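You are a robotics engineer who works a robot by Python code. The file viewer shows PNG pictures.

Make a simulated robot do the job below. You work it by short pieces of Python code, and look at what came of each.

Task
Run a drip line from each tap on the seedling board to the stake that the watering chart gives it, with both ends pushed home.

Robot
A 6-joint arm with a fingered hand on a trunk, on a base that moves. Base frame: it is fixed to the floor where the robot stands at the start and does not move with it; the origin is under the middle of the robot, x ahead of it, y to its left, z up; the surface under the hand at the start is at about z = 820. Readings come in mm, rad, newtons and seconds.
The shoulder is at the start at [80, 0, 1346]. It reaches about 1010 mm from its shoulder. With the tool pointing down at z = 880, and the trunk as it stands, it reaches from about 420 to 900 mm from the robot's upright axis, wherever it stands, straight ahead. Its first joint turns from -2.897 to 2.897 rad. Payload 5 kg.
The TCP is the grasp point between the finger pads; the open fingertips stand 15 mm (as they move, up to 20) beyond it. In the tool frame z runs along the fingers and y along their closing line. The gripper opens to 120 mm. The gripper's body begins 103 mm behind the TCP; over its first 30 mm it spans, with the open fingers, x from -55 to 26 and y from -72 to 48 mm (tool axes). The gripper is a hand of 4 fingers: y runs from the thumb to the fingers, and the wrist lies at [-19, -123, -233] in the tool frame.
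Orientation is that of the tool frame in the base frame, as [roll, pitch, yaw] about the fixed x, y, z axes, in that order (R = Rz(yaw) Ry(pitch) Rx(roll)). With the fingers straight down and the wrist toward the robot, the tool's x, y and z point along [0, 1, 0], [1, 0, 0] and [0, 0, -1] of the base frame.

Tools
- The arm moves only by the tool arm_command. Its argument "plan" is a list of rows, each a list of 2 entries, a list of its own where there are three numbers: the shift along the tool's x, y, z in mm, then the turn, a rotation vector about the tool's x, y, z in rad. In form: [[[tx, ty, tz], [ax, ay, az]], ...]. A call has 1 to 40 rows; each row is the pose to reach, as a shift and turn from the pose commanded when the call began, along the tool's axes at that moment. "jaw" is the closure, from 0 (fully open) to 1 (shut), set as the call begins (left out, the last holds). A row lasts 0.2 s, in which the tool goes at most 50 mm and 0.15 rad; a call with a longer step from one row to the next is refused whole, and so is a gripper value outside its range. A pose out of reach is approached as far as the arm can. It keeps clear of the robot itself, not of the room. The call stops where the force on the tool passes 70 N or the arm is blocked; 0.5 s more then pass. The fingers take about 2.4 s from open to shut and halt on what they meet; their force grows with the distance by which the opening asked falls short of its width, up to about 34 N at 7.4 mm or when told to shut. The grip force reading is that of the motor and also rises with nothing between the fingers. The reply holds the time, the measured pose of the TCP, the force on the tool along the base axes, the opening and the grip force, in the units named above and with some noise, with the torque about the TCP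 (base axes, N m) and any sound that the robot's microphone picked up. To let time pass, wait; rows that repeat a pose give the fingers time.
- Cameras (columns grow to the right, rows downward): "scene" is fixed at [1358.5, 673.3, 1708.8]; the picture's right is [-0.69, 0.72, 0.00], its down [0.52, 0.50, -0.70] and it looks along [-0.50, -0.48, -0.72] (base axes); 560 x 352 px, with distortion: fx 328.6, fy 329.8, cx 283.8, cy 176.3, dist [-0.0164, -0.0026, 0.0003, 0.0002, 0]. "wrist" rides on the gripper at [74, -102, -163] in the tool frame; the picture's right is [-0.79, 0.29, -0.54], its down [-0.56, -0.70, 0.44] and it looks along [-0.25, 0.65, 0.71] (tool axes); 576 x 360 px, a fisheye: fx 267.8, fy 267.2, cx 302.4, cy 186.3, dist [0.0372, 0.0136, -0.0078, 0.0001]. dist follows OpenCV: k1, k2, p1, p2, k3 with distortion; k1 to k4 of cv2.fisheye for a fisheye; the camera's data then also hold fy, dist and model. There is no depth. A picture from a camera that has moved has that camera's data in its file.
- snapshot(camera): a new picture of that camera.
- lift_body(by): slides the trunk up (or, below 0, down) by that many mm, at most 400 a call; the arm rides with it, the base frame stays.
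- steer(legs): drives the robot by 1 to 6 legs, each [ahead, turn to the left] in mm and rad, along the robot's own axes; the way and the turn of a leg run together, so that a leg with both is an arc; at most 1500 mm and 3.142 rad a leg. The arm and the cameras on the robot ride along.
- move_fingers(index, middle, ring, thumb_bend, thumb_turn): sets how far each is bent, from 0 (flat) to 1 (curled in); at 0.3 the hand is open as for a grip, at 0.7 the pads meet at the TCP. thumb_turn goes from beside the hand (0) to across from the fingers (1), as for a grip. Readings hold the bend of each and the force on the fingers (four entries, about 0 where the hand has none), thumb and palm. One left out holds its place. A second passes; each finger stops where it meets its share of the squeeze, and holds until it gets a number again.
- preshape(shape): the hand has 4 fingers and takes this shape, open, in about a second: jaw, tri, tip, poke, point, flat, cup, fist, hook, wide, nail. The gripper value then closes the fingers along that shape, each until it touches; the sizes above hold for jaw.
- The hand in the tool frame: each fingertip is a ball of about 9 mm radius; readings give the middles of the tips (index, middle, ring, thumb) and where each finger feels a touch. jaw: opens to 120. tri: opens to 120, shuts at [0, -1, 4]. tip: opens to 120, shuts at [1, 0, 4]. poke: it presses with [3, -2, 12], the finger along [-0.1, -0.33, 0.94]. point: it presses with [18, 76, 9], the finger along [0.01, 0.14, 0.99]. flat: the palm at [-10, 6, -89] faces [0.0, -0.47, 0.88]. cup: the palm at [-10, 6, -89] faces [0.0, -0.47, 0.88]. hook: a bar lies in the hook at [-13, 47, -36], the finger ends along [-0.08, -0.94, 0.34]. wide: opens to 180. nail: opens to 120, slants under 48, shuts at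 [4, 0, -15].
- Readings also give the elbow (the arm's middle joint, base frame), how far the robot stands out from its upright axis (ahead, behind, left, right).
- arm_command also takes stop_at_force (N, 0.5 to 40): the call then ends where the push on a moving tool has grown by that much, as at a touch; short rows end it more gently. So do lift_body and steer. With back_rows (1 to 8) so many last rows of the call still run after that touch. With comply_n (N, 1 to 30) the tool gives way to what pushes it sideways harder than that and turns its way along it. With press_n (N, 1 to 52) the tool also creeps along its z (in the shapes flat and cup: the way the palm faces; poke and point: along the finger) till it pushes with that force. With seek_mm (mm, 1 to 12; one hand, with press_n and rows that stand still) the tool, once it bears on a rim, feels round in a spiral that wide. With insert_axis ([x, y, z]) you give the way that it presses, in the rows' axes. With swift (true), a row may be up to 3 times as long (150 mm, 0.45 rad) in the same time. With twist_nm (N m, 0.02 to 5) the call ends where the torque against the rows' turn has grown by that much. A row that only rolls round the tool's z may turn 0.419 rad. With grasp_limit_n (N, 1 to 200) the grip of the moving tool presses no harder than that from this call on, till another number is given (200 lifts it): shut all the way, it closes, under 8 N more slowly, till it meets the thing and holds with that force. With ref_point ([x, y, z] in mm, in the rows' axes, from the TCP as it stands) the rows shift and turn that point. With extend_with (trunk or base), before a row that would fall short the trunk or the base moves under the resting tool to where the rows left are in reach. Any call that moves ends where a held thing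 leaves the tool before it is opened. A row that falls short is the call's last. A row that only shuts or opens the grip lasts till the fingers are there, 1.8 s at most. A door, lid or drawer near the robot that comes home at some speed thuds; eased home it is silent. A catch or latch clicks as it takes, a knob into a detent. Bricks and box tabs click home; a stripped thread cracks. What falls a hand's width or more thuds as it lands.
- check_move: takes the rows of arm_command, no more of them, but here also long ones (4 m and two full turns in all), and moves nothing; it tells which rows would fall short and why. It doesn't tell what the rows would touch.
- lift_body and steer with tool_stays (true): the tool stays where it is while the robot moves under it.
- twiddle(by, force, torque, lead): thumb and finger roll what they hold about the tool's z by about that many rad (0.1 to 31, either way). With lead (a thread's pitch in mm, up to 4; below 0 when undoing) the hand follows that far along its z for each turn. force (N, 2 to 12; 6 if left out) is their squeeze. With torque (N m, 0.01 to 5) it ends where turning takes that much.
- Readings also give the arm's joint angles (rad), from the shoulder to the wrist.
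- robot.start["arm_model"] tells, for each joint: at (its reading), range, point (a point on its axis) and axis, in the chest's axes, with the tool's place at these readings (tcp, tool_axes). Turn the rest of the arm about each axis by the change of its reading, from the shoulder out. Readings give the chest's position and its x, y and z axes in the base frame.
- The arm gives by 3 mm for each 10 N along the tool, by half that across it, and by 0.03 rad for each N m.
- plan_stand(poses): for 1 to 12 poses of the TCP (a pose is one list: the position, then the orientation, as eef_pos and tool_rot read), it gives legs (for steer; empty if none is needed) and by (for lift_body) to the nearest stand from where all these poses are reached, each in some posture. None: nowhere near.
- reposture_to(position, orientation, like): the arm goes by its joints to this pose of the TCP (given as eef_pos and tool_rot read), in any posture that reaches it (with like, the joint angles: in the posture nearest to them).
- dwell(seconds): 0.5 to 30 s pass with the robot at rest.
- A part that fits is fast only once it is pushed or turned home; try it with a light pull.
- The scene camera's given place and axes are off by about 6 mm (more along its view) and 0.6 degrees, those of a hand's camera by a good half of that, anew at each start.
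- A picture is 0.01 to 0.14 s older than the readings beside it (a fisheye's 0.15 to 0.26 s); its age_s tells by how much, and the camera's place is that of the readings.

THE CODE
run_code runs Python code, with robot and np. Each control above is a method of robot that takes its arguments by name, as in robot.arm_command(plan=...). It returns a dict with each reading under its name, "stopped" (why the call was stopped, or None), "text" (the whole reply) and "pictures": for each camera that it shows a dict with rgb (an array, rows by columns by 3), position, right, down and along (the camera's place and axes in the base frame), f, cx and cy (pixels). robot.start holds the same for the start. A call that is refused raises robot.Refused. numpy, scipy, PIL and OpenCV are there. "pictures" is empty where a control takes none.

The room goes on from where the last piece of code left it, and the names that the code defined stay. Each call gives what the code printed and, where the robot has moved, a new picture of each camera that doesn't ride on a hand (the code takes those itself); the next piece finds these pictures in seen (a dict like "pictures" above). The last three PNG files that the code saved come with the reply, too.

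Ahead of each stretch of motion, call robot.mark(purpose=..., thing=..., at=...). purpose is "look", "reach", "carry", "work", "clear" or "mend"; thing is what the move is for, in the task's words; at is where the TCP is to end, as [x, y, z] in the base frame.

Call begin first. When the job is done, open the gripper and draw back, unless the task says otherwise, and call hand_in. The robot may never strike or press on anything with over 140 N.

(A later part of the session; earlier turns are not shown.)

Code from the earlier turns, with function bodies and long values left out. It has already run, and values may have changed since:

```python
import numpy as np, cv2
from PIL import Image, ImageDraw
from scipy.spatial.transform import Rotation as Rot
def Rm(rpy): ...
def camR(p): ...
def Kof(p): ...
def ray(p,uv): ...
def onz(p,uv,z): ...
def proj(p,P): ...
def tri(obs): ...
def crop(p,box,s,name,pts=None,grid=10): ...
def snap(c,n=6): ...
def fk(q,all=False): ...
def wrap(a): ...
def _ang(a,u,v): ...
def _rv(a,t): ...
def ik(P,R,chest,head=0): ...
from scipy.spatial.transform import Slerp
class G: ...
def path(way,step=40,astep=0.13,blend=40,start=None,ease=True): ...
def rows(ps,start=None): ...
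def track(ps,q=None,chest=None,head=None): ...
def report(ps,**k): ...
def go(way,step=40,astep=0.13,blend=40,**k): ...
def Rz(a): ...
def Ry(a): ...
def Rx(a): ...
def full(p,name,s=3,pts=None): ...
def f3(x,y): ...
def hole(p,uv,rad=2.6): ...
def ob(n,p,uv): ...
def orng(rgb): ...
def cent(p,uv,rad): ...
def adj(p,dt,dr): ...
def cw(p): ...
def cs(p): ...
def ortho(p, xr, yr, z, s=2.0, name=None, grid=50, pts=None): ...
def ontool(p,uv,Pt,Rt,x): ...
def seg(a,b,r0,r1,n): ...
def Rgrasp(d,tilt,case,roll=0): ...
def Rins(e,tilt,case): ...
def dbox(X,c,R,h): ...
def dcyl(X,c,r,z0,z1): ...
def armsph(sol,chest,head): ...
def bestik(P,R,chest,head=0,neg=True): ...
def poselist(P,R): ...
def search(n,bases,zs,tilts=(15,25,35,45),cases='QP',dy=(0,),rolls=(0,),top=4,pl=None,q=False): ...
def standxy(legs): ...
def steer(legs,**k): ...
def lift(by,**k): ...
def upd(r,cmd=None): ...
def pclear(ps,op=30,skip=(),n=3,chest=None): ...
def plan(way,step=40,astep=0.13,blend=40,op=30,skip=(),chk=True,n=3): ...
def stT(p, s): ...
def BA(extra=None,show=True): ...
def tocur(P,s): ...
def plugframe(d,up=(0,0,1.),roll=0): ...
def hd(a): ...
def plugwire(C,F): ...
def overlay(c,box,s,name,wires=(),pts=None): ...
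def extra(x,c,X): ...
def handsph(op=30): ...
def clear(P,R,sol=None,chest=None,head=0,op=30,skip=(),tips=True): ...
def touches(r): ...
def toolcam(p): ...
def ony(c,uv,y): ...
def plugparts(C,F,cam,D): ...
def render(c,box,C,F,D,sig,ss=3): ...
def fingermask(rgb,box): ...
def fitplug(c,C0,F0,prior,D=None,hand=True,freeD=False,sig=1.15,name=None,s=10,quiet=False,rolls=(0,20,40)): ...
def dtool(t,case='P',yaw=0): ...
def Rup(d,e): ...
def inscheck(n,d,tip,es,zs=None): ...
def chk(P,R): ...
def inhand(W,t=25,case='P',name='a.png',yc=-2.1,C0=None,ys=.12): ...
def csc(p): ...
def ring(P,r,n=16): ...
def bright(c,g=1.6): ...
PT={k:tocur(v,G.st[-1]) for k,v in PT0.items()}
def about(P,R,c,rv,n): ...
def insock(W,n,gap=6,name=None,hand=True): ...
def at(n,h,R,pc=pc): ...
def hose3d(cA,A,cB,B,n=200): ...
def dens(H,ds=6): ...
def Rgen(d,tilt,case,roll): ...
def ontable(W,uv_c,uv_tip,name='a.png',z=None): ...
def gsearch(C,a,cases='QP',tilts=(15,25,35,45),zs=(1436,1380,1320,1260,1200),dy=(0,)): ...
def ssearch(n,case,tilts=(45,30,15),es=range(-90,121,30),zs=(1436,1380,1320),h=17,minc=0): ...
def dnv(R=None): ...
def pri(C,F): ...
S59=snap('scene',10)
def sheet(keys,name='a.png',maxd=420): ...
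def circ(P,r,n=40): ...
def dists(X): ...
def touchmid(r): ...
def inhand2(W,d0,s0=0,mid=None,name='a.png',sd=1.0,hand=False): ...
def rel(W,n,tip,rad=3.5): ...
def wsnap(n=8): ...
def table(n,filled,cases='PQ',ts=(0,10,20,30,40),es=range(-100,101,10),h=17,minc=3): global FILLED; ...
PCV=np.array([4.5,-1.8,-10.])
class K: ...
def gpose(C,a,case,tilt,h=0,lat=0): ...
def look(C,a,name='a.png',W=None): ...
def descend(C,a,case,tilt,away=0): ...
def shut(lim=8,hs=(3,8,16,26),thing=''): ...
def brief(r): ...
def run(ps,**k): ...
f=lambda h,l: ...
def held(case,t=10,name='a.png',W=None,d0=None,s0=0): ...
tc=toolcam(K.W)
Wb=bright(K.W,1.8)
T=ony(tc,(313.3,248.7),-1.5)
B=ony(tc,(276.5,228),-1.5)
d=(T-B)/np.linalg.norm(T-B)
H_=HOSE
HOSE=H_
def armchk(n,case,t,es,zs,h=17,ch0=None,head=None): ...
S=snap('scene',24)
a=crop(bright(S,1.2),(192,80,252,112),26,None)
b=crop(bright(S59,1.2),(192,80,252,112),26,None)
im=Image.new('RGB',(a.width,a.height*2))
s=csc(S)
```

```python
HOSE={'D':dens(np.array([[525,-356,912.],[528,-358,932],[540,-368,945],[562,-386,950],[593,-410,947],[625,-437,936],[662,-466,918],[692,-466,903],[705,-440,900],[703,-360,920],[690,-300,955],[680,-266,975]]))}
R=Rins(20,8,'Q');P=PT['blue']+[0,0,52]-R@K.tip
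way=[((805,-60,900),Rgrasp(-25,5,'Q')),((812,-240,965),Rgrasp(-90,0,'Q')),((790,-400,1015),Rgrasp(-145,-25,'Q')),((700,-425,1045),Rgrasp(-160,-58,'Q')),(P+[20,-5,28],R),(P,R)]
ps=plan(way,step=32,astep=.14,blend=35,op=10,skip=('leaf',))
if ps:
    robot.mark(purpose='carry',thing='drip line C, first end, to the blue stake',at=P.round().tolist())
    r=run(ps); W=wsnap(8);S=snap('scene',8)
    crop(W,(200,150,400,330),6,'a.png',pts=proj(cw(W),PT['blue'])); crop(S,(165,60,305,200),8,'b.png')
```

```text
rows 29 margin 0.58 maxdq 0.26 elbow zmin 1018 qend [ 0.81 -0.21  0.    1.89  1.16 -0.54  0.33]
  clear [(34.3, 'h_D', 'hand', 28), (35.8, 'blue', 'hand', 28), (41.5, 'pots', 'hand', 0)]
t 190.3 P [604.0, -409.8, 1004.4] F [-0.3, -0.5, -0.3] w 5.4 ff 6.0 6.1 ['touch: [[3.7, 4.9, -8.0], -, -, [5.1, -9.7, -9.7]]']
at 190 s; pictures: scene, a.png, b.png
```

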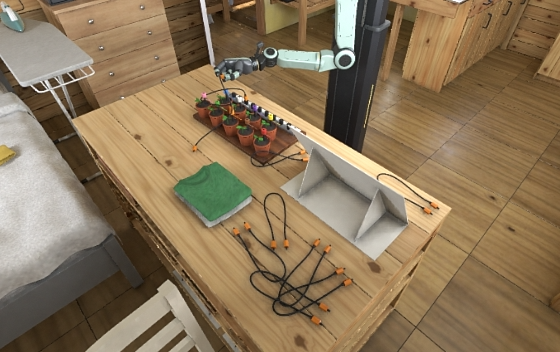

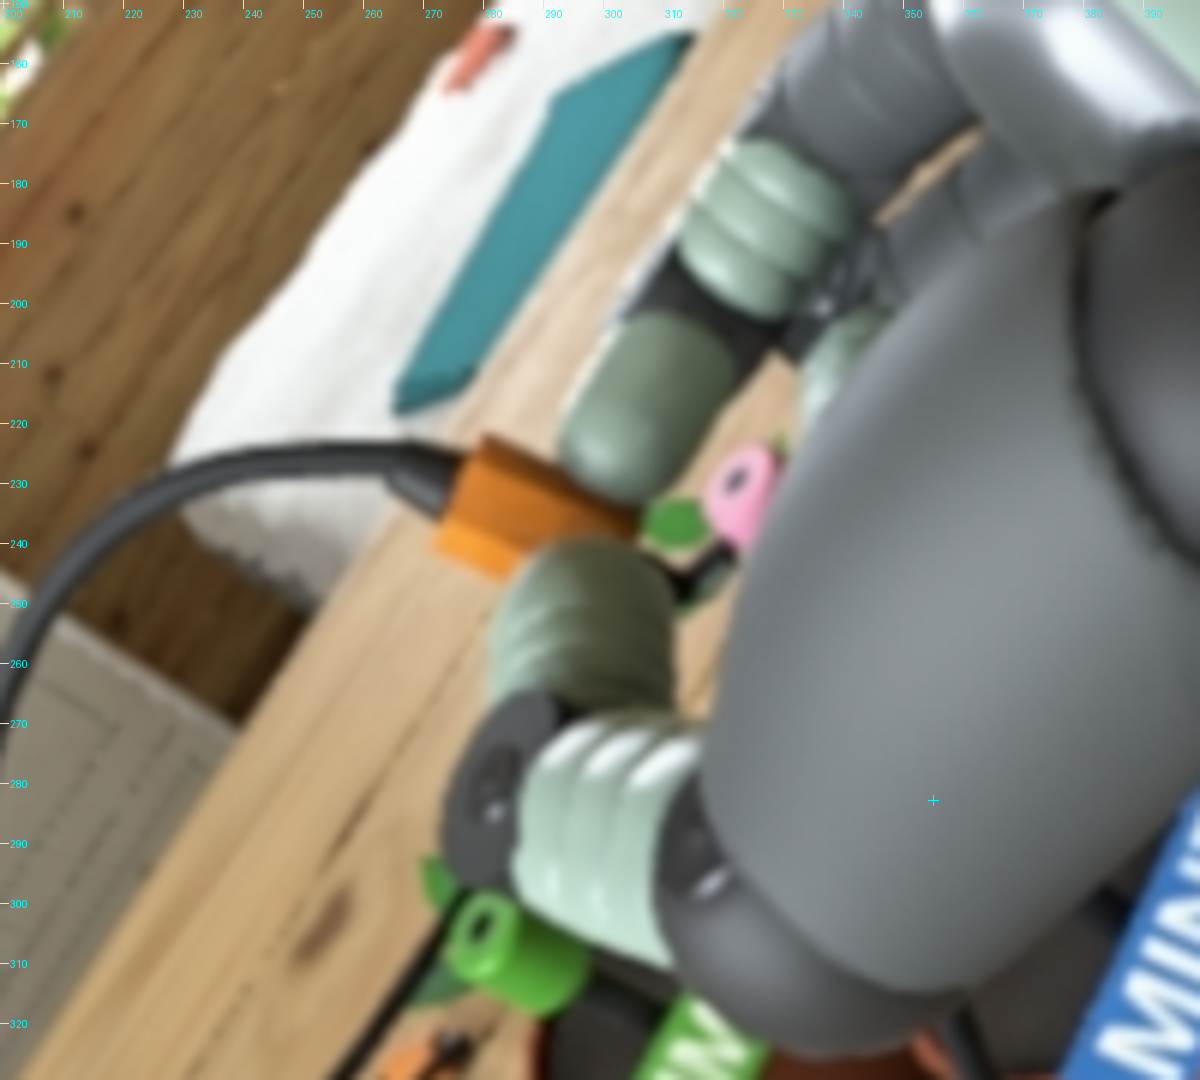

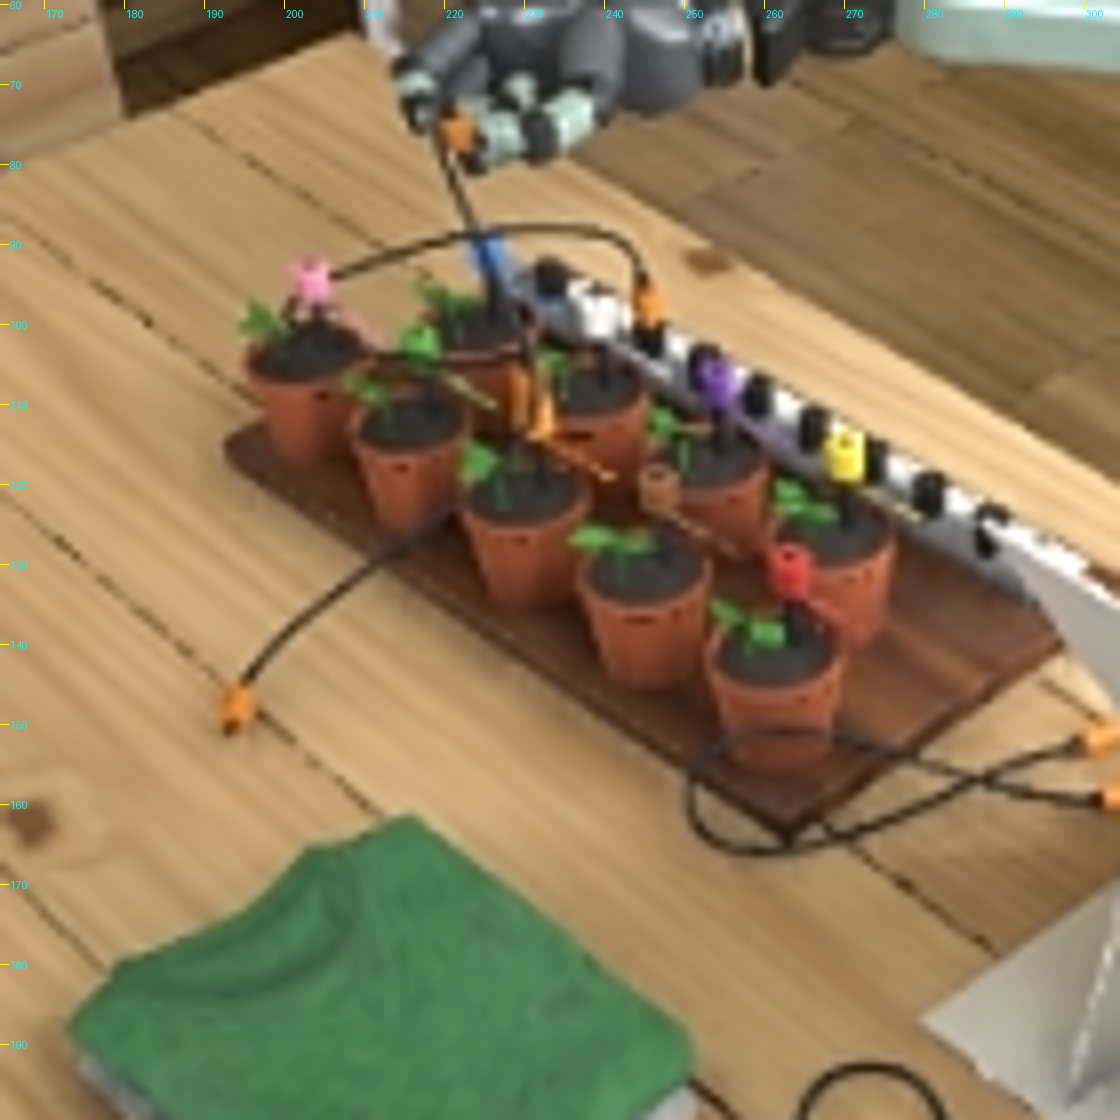

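```python
c=cw(W);s=csc(S)
Hs=HOSE['D'];overlay(c,(230,200,500,360),6,'a.png',[np.stack([Hs[:-1],Hs[1:]],1)])
crop(bright(S,1.2),(205,66,255,104),26,'b.png',pts=proj(s,PT['blue']))
tc=toolcam(W);T=ony(tc,(313.5,246.5),-2.2);B=ony(tc,(276.2,231.5),-2.2);print(T,B,(T-B)/np.linalg.norm(T-B),np.linalg.norm(T-B))
```

```text
[ -8.91  -2.2  -12.08] [18.53 -2.2  -2.72] [-0.95  0.   -0.32] 28.994054505673336
at 190 s; pictures: a.png, b.png
```

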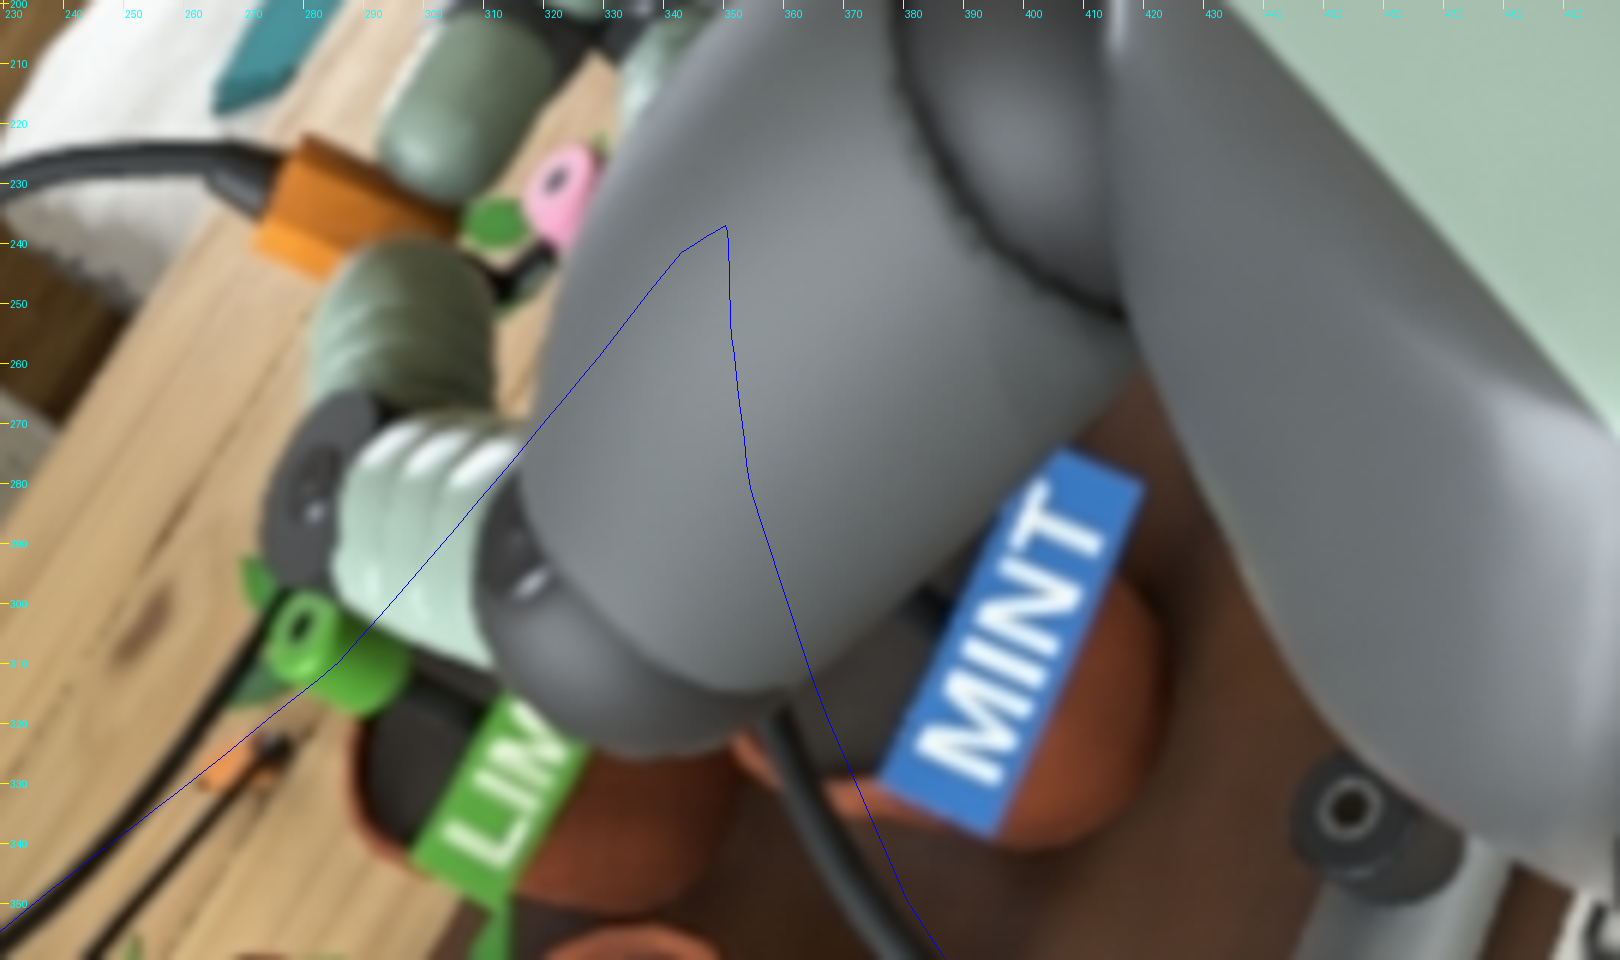

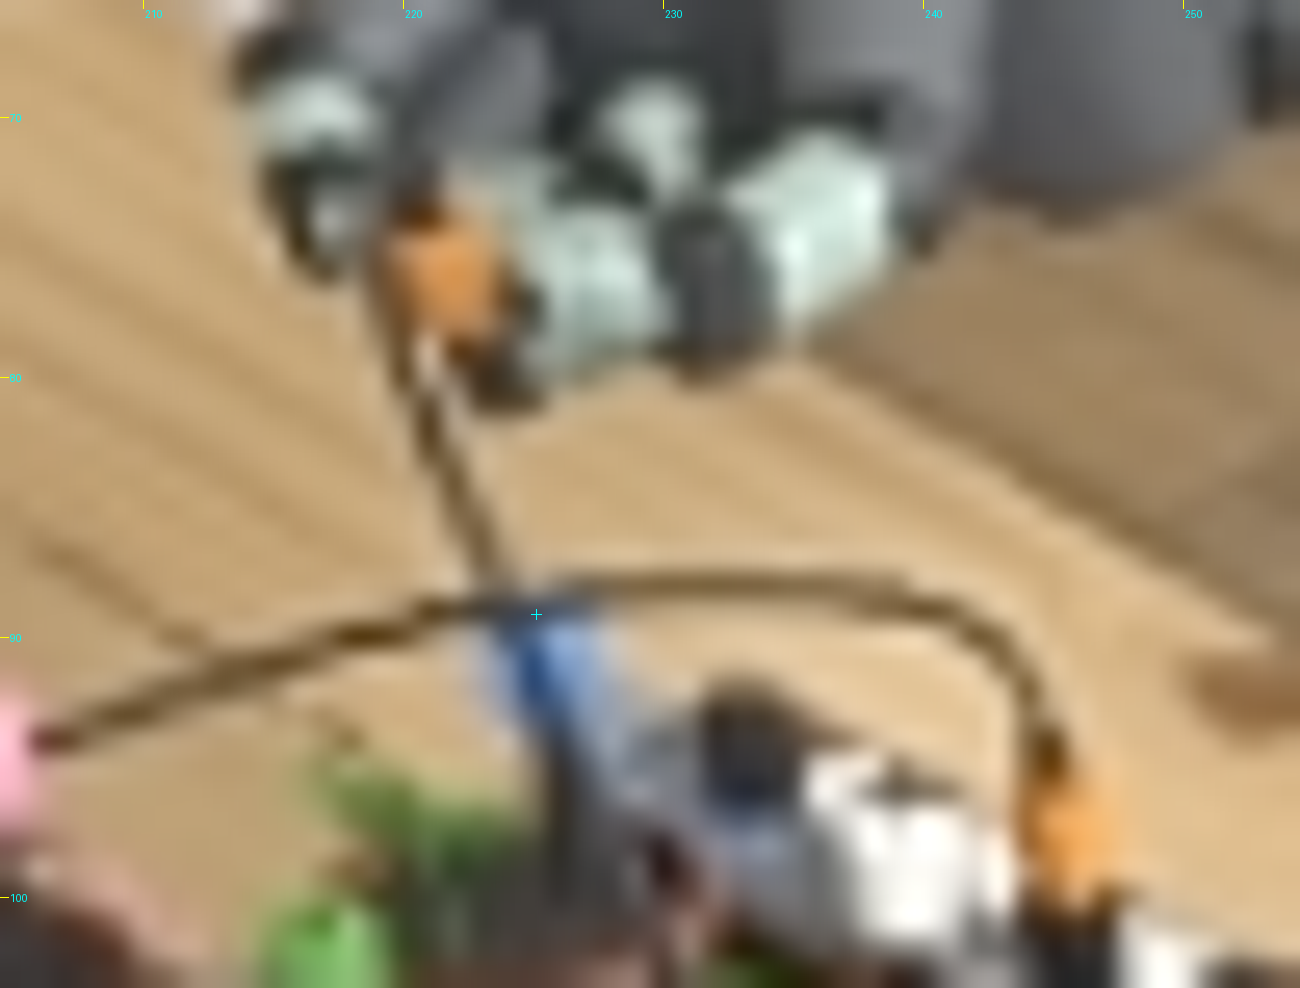

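```python
hose3d(c,[(359.5,319),(363,330),(368,340),(374,350),(379.5,358)],s,[(225,88.6),(228,88.1),(232,87.8),(236,88.0),(240,88.6),(242.5,90.3),(244,93)])
hose3d(c,[(273,302),(262,318),(246,340),(231,356)],s,[(204,102),(210,103.8),(216,104),(222,104.1),(229,103.5)])
held('Q',W=W,d0=[-.96,0,-.28],s0=4)
a=overlay(toolcam(bright(W,1.4)),(255,205,330,265),12,'b.png',[plugwire(K.Ch,plugframe(K.d,up=(0,1.,0)))])
```

```text
[359.5 319. ] [(np.float64(2.4), [567.0, -382.0, 949.0])]
[363. 330.] [(np.float64(2.9), [560.0, -376.0, 948.0])]
[368. 340.] [(np.float64(3.3), [554.0, -371.0, 946.0])]
[374. 350.] [(np.float64(3.8), [547.0, -367.0, 944.0])]
[379.5 358. ] [(np.float64(4.3), [542.0, -363.0, 940.0])]
[273. 302.] [(np.float64(1.4), [703.0, -360.0, 941.0])]
[262. 318.] [(np.float64(2.2), [696.0, -339.0, 946.0])]
[246. 340.] [(np.float64(3.1), [687.0, -311.0, 954.0])]
[231. 356.] [(np.float64(3.7), [681.0, -290.0, 962.0])]
cost 0.348 C [ 8.03 -2.14 -5.33] d [-0.91 -0.11 -0.4 ] tilt -156.2 yaw -6.5 tip [-10.6   -4.48 -13.56] pinch along 5.0 off [ 1.13  0.36 -2.66]
at 190 s; pictures: a.png, b.png
```

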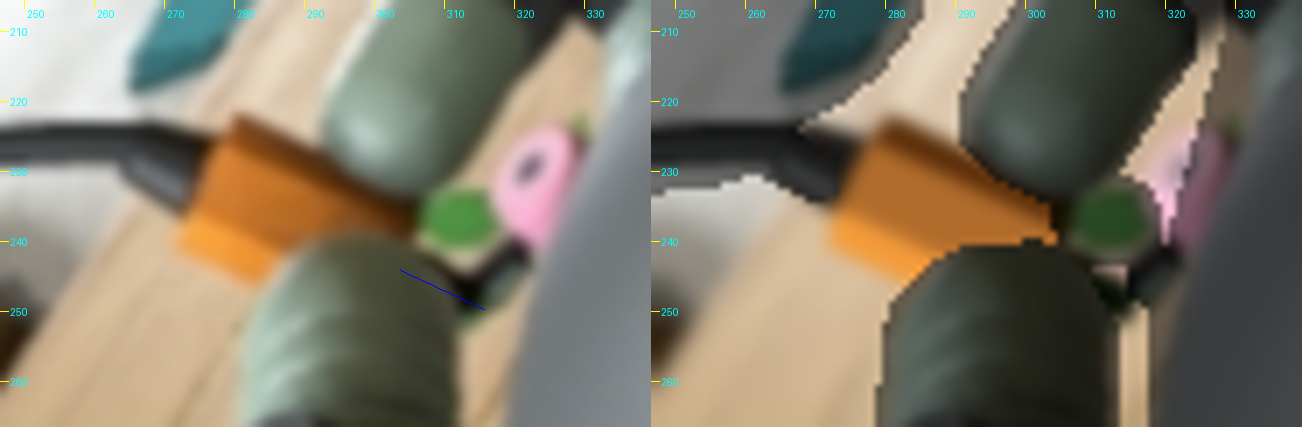

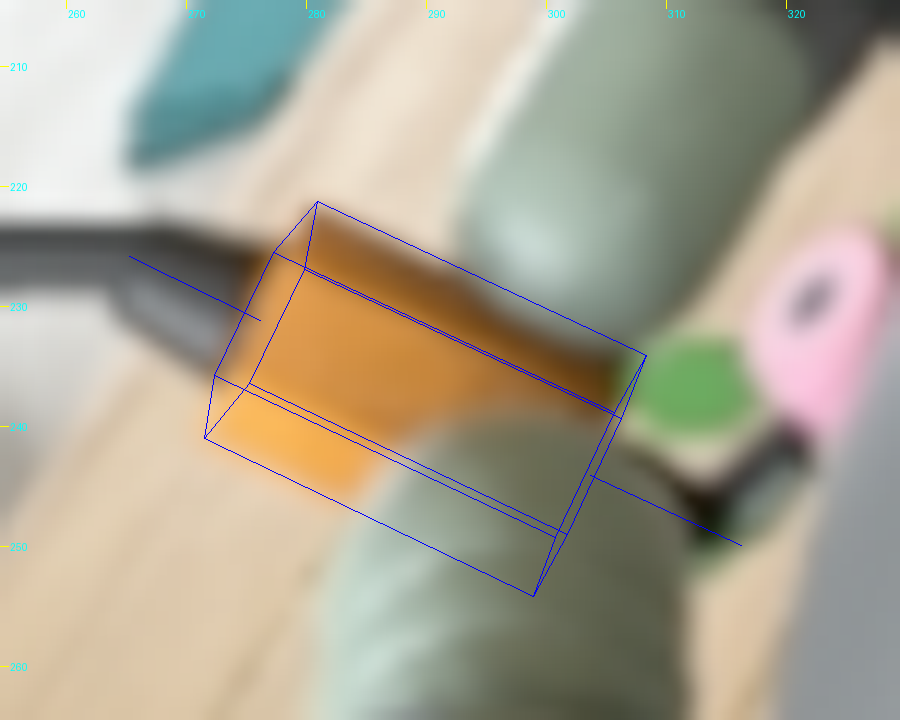

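```python
K.d=np.array([-.935,-.05,-.35]);K.tip=np.array([-10.3,-3,-12.3]);H_=HOSE;HOSE={}
for e in (40,55,70):
  for p in (0,5,10):
    R=Rins(e,p,'Q');o=[]
    for s_ in (-16,0,11):
        P=PT['blue']+s_*hd(55)+15*hd(145)+[0,0,-4]-R@K.tip;o.append(clear(P,R,op=6,skip=('leaf',),tips=False)[:2])
    P=PT['blue']+[0,0,-3.5]-R@K.tip
    print(e,p,[[(a,b) for a,b,_ in x] for x in o],'ins',clear(P,R,op=6,skip=('leaf','blue'),tips=False)[0][:2])
HOSE=H_
```

```text
40 0 [[(5.7, 'blue'), (6.1, 'labels')], [(-0.0, 'labels'), (0.3, 'blue')], [(-0.0, 'labels'), (0.3, 'blue')]] ins (1.8, 'labels')
40 5 [[(4.9, 'blue'), (9.3, 'labels')], [(0.4, 'blue'), (2.9, 'labels')], [(0.4, 'blue'), (2.6, 'labels')]] ins (4.7, 'labels')
40 10 [[(4.0, 'blue'), (12.5, 'labels')], [(0.4, 'blue'), (6.0, 'labels')], [(0.4, 'blue'), (5.1, 'labels')]] ins (7.9, 'labels')
55 0 [[(3.1, 'blue'), (4.2, 'labels')], [(0.3, 'blue'), (0.3, 'labels')], [(-2.7, 'blue'), (1.3, 'labels')]] ins (3.3, 'labels')
55 5 [[(2.5, 'blue'), (7.7, 'labels')], [(0.4, 'blue'), (3.2, 'labels')], [(-2.7, 'blue'), (4.2, 'labels')]] ins (6.1, 'labels')
55 10 [[(1.8, 'blue'), (11.2, 'labels')], [(0.4, 'blue'), (6.5, 'labels')], [(-2.8, 'blue'), (7.2, 'labels')]] ins (9.2, 'labels')
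70 0 [[(1.1, 'blue'), (5.3, 'labels')], [(0.3, 'blue'), (1.4, 'labels')], [(-7.2, 'blue'), (2.7, 'labels')]] ins (9.0, 'labels')
70 5 [[(0.9, 'blue'), (8.7, 'labels')], [(0.4, 'blue'), (4.2, 'labels')], [(-7.2, 'blue'), (5.8, 'labels')]] ins (11.1, 'labels')
70 10 [[(0.6, 'blue'), (12.1, 'labels')], [(0.4, 'blue'), (7.3, 'labels')], [(-7.3, 'blue'), (8.4, 'labels')]] ins (13.5, 'labels')
at 190 s; pictures: none, as the robot has not moved
```

```python
R=Rins(45,7,'Q');f=lambda s_,l,h:(PT['blue']+s_*hd(55)+l*hd(145)+[0,0,h]-R@K.tip,R)
robot.mark(purpose='work',thing='nudge the first line off the blue stake',at=f(10,15,-2.5)[0].round().tolist())
ps=plan([f(-19,15,18),f(-19,15,3)],step=12,astep=.11,blend=8,op=6,skip=('leaf','h_D'))
run(ps); W=wsnap(5); print((W['P']+W['R']@K.tip-PT['blue']).round(1),(G.cP-G.P).round(1))
off=(G.cP-G.P)*.7
r=run([(f(*a)[0]+off,R) for a in((-18,15,-.5),(-15,15,-2.5),(-10,15,-2.5),(-5,15,-2.5),(0,15,-2.5),(5,15,-2.5),(10,15,-2.5))],stop_at_force=3.5)
W=wsnap(6);S=snap('scene',10); print((W['P']+W['R']@K.tip-PT['blue']).round(1))
crop(bright(W,1.3),(240,190,400,340),6,'a.png',pts=proj(cw(W),PT['blue']));crop(bright(S,1.2),(195,70,255,110),20,'b.png',pts=proj(s,PT['blue']))
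```

```text
rows 7 margin 0.70 maxdq 0.15 elbow zmin 1017 qend [ 1.05  0.    0.    1.52  1.48 -1.17 -0.08]
  clear [(11.1, 'blue', 'hand', 6), (17.2, 'labels', 'hand', 6), (36.1, 'pots', 'hand', 6)]
t 192.1 P [582.3, -410.4, 953.9] F [0.4, 0.4, -0.6] w 6.4 ff 4.2 4.3 ['touch: [[4.0, 5.0, -8.5], -, -, [4.0, -9.2, -9.9]]'] 
[-23.8  -9.3   1.8] [0.6 2.4 1.1]
t 194.2 P [596.2, -387.7, 950.3] F [0.9, -0.8, 2.3] w 5.2 ff 6.7 7.0 ['touch: [[6.3, 5.1, -7.0], -, [-46.6, 22.1, -40.3], [6.0, -8.9, -9.5]]'] stopped in row 7: the force on the tool changed by as much as was aske
[-9.  14.4 -1. ]
at 194 s; pictures: scene, a.png, b.png
```

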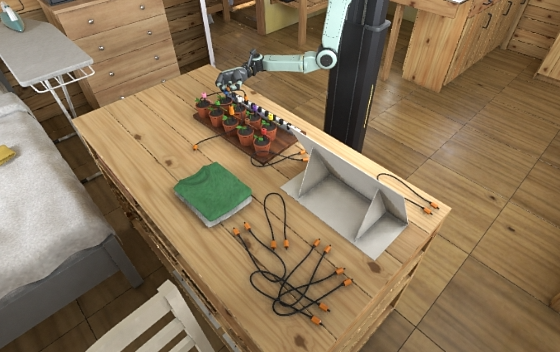

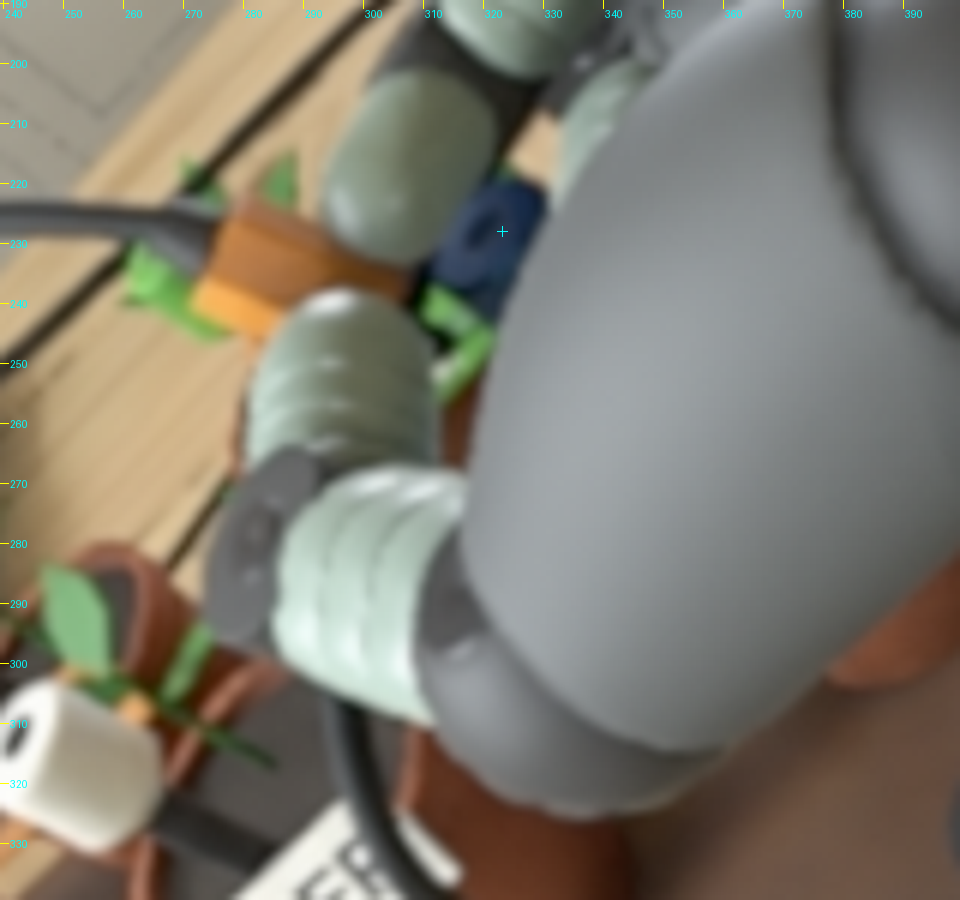

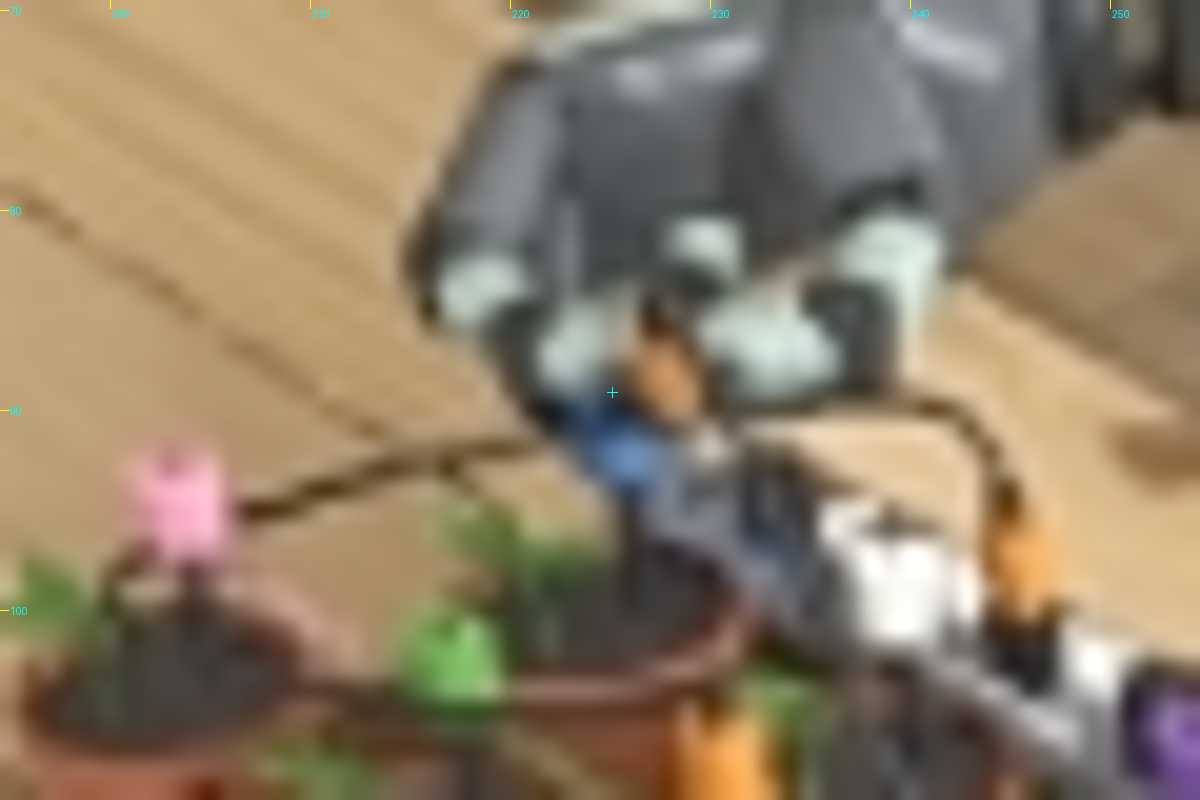

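```python
R=Rins(45,11,'Q');G.cP=G.P.copy()
sl=Slerp([0,1],Rot.from_matrix([G.cR,R]))
g=lambda s_,l,h,t:(PT['blue']+s_*hd(55)+l*hd(145)+[0,0,h]-sl(t).as_matrix()@K.tip,sl(t).as_matrix())
r=run([g(8,16,0,.5),g(11,15,0.5,1),g(13,13,1.5,1),g(12,8,5,1),g(5,3,7,1),g(0,0,7,1),g(0,0,7,1)],stop_at_force=3.5)
W=wsnap(8);S=snap('scene',10); print((W['P']+W['R']@K.tip-PT['blue']).round(1))
crop(bright(W,1.6),(260,205,345,275),12,'a.png',pts=proj(cw(W),PT['blue']));crop(bright(S,1.2),(195,70,255,110),20,'b.png',pts=proj(s,PT['blue']))
```

```text
t 196.0 P [604.3, -401.0, 956.1] F [0.5, 0.2, -0.8] w 4.4 ff 5.4 5.7 ['touch: [[4.6, 4.2, -7.4], -, -, [6.0, -9.8, -8.0]]'] 
[0.  0.2 4.6]
at 196 s; pictures: scene, a.png, b.png
```

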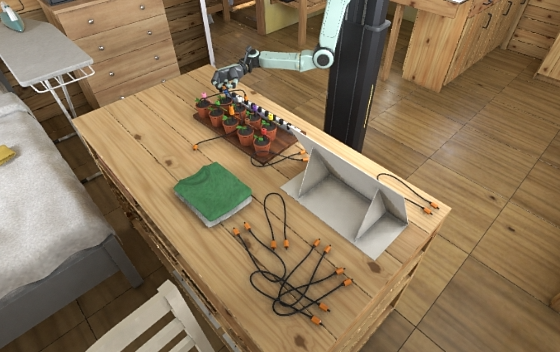

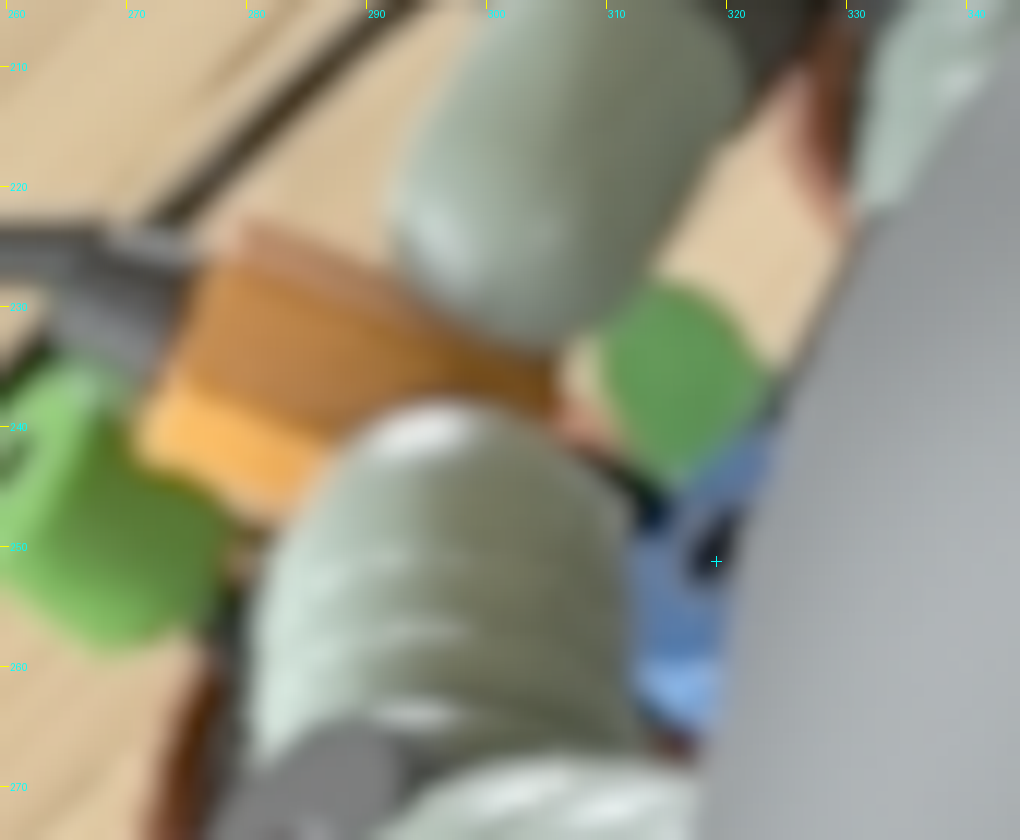

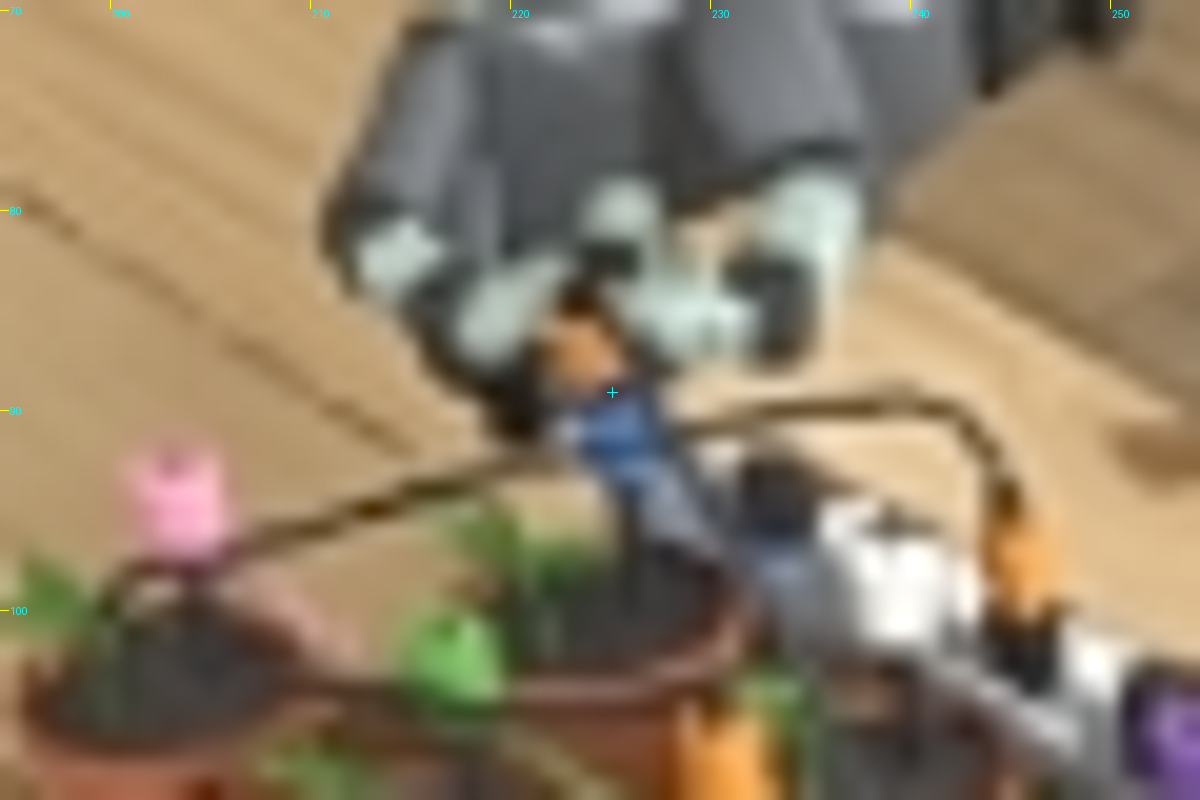

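```python
robot.mark(purpose='work',thing='push the plug into the blue stake',at=(G.P+[-5,-5,-7]).round().tolist())
P0=G.cP.copy();R=G.cR
r=run([(P0+[0,0,-z],R) for z in (2,4,5.5,7,8.5,10,11.5)],stop_at_force=3)
W=wsnap(6); print((W['P']+W['R']@K.tip-PT['blue']).round(1))
crop(bright(W,1.6),(260,205,345,275),10,'a.png',pts=proj(cw(W),PT['blue']))
```

```text
t 197.3 P [607.1, -399.9, 953.1] F [0.4, -0.5, 0.5] w 4.4 ff 7.0 6.4 ['touch: [[6.0, 4.6, -7.2], -, -, [5.7, -7.9, -8.8]]'] stopped in row 4: the force on the tool changed by as much as was aske
[ 1.2 -0.8  1.9]
at 197 s; pictures: scene, a.png
```

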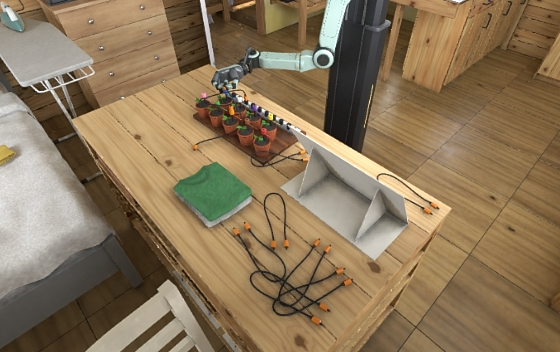

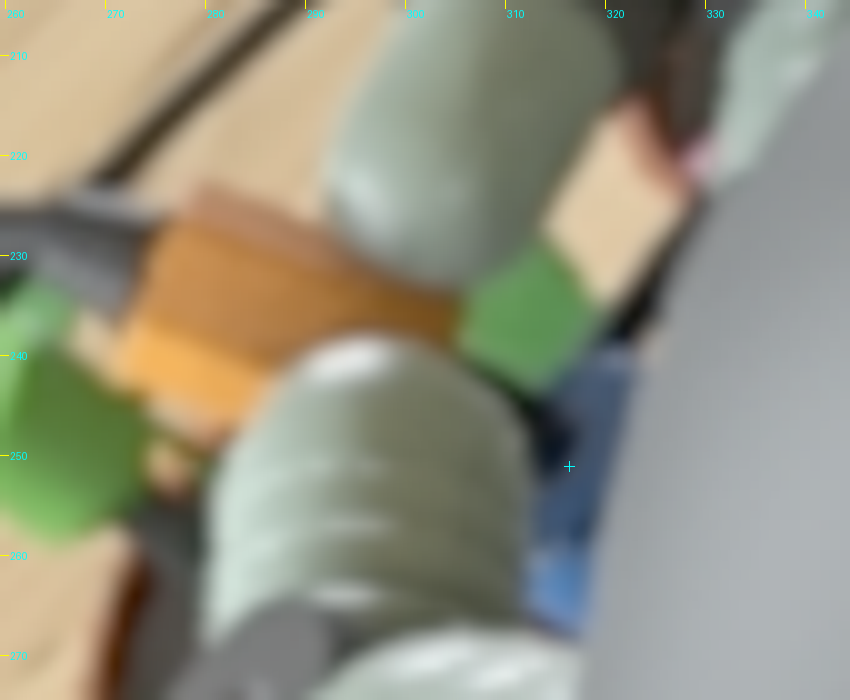

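```python
P0=G.cP.copy();R=G.cR
r=run([(P0-hd(38)*s_,R) for s_ in (0,1.5,3,4.5,6,7.5,9,9,9)],press_n=6,insert_axis=dnv())
W=wsnap(6); print((W['P']+W['R']@np.array([5,-2.3,-8.5])-PT['blue']).round(1))
crop(bright(W,1.6),(255,205,340,275),10,'a.png',pts=proj(cw(W),PT['blue']))
held('Q',W=W,d0=W['R'].T@[0,0,-1.],s0=4,name='b.png');print(W['R']@K.d,(W['P']+W['R']@K.tip-PT['blue']).round(1))
```

```text
t 199.3 P [599.4, -404.8, 946.6] F [2.3, 2.9, 1.9] w 2.2 ff 7.6 8.9 ['mean force: [1.57, 4.22, 1.93]', 'touch: [[4.3, 4.3, -6.5], -, -, [4.7, -9.2, -6.9]]'] 
[-1.8 -0.4 10.2]
cost 0.232 C [ 6.61 -3.51 -3.39] d [-0.92 -0.14  0.37] tilt 157.7 yaw -8.1 tip [-12.17  -6.39   4.3 ] pinch along -1.1 off [-2.51 -0.11 -6.18]
[ 0.04  0.24 -0.97] [ 1.9  9.2 -9. ]
at 200 s; pictures: scene, a.png, b.png
```

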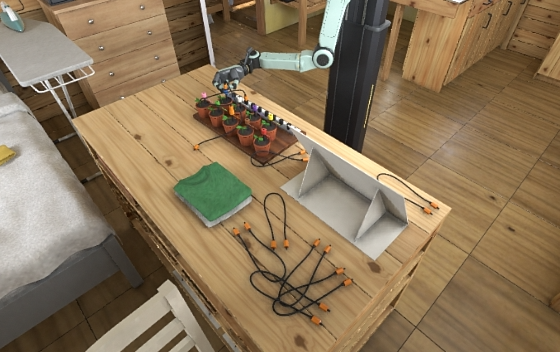

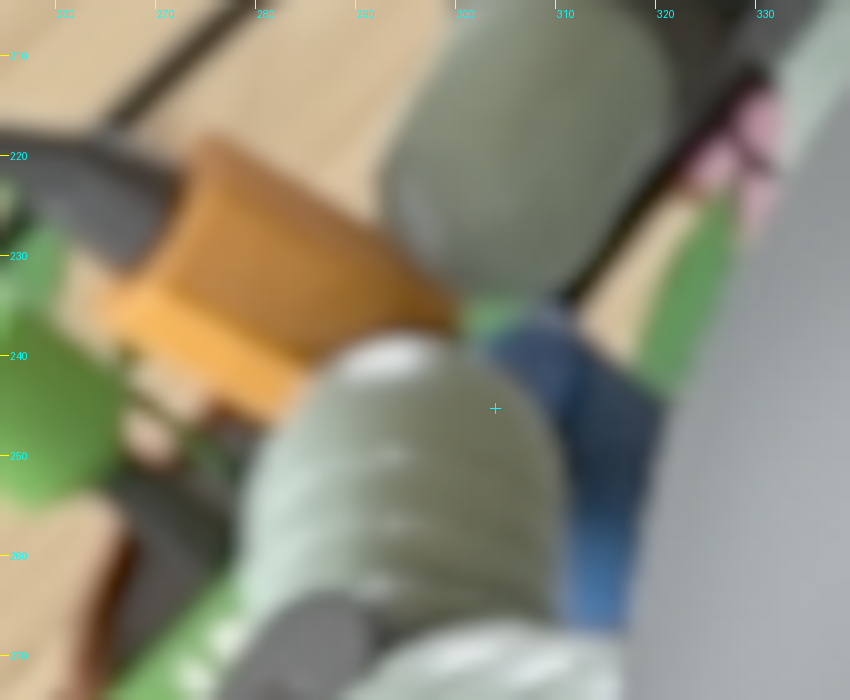

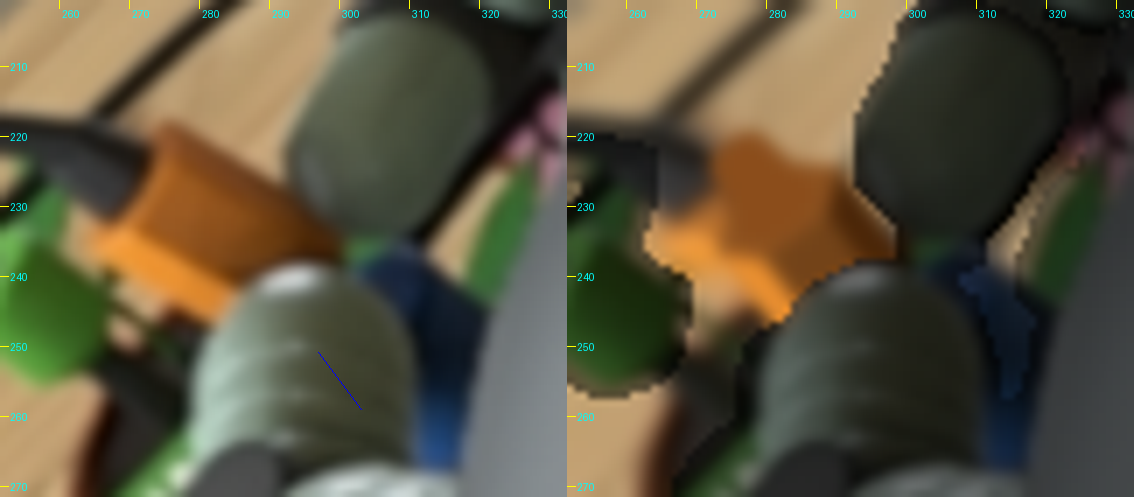

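```python
c=cw(W);S=snap('scene',16);s=csc(S)
def leanfit(W,n,uvB,y=-2.3):
    c=cw(W);B=W['P']+W['R']@ony(toolcam(W),uvB,y);v=B-PT[n];print('back face rel',v.round(1),'len %.1f lean %.0f'%(np.linalg.norm(v),np.degrees(np.arccos(v[2]/np.linalg.norm(v)))));return B
B=leanfit(W,'blue',(270.3,227.5));d=(PT['blue']-B);d/=np.linalg.norm(d)
wr=[plugwire(B+d*11,plugframe(d,up=(1,0,0))),circ(PT['blue'],10,20)]
overlay(cw(bright(W,1.6)),(255,205,340,275),10,'a.png',wr)
overlay(csc(bright(S,1.2)),(212,74,240,100),30,'b.png',wr); print(G.r['fingertips'],G.r['torque'])
```

```text
back face rel [ 4.3  5.7 27.8] len 28.7 lean 14
[[5.0, 9.5, -13.5], [-10.9, -2.2, -68.3], [-33.1, -5.1, -77.0], [4.3, -16.4, -15.3]] [-0.02, 0.02, -0.01]
at 200 s; pictures: a.png, b.png
```

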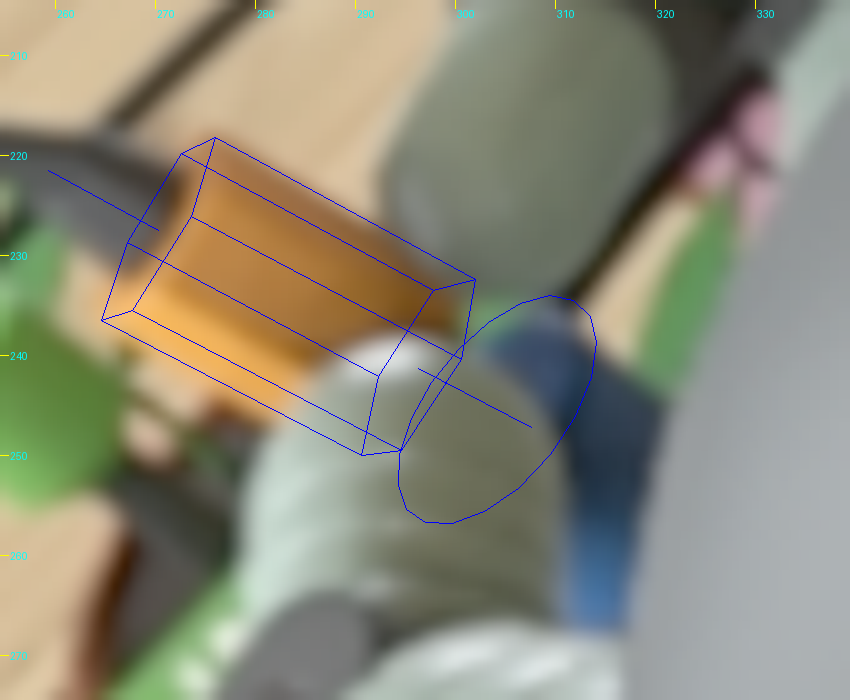

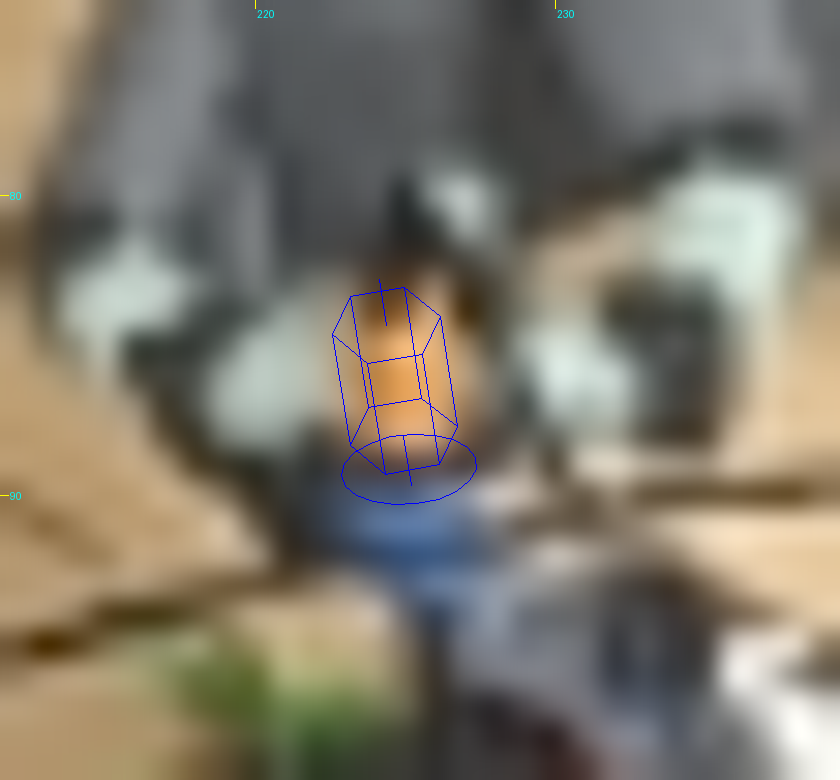

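```python
G.cP=G.P.copy();c0=PT['blue']+[0,0,-1]
ps=about(G.cP+hd(50)*1.5,G.cR,c0,-hd(135)*np.radians(6),3);print((ps[-1][1][:,2]).round(2))
r=run(ps,stop_at_force=5)
r=run([(G.cP,G.cR)]*2,jaw=1-19/120)
W=wsnap(6);S=snap('scene',10)
overlay(cw(bright(W,1.6)),(255,200,340,275),10,'a.png',[plugwire(PT['blue']+[0,0,17.2],plugframe([0,0,-1.],up=(1,0,0))),circ(PT['blue'],10,20)])
overlay(csc(bright(S,1.2)),(212,74,240,100),24,'b.png',[plugwire(PT['blue']+[0,0,17.2],plugframe([0,0,-1.],up=(1,0,0))),circ(PT['blue'],10,20)])
```

```text
[ 0.7   0.71 -0.08]
t 200.8 P [599.3, -404.7, 947.1] F [-0.6, 4.2, 2.9] w 3.1 ff 7.4 10.0 ['touch: [[4.7, 4.1, -8.2], -, -, [4.2, -9.7, -8.1]]'] 
t 203.1 P [599.3, -404.8, 947.0] F [0.1, -0.2, 0.1] w 19.9 ff 0.0 0.0 ['mean force: [-0.12, 0.53, 0.11]']
at 203 s; pictures: scene, a.png, b.png
```

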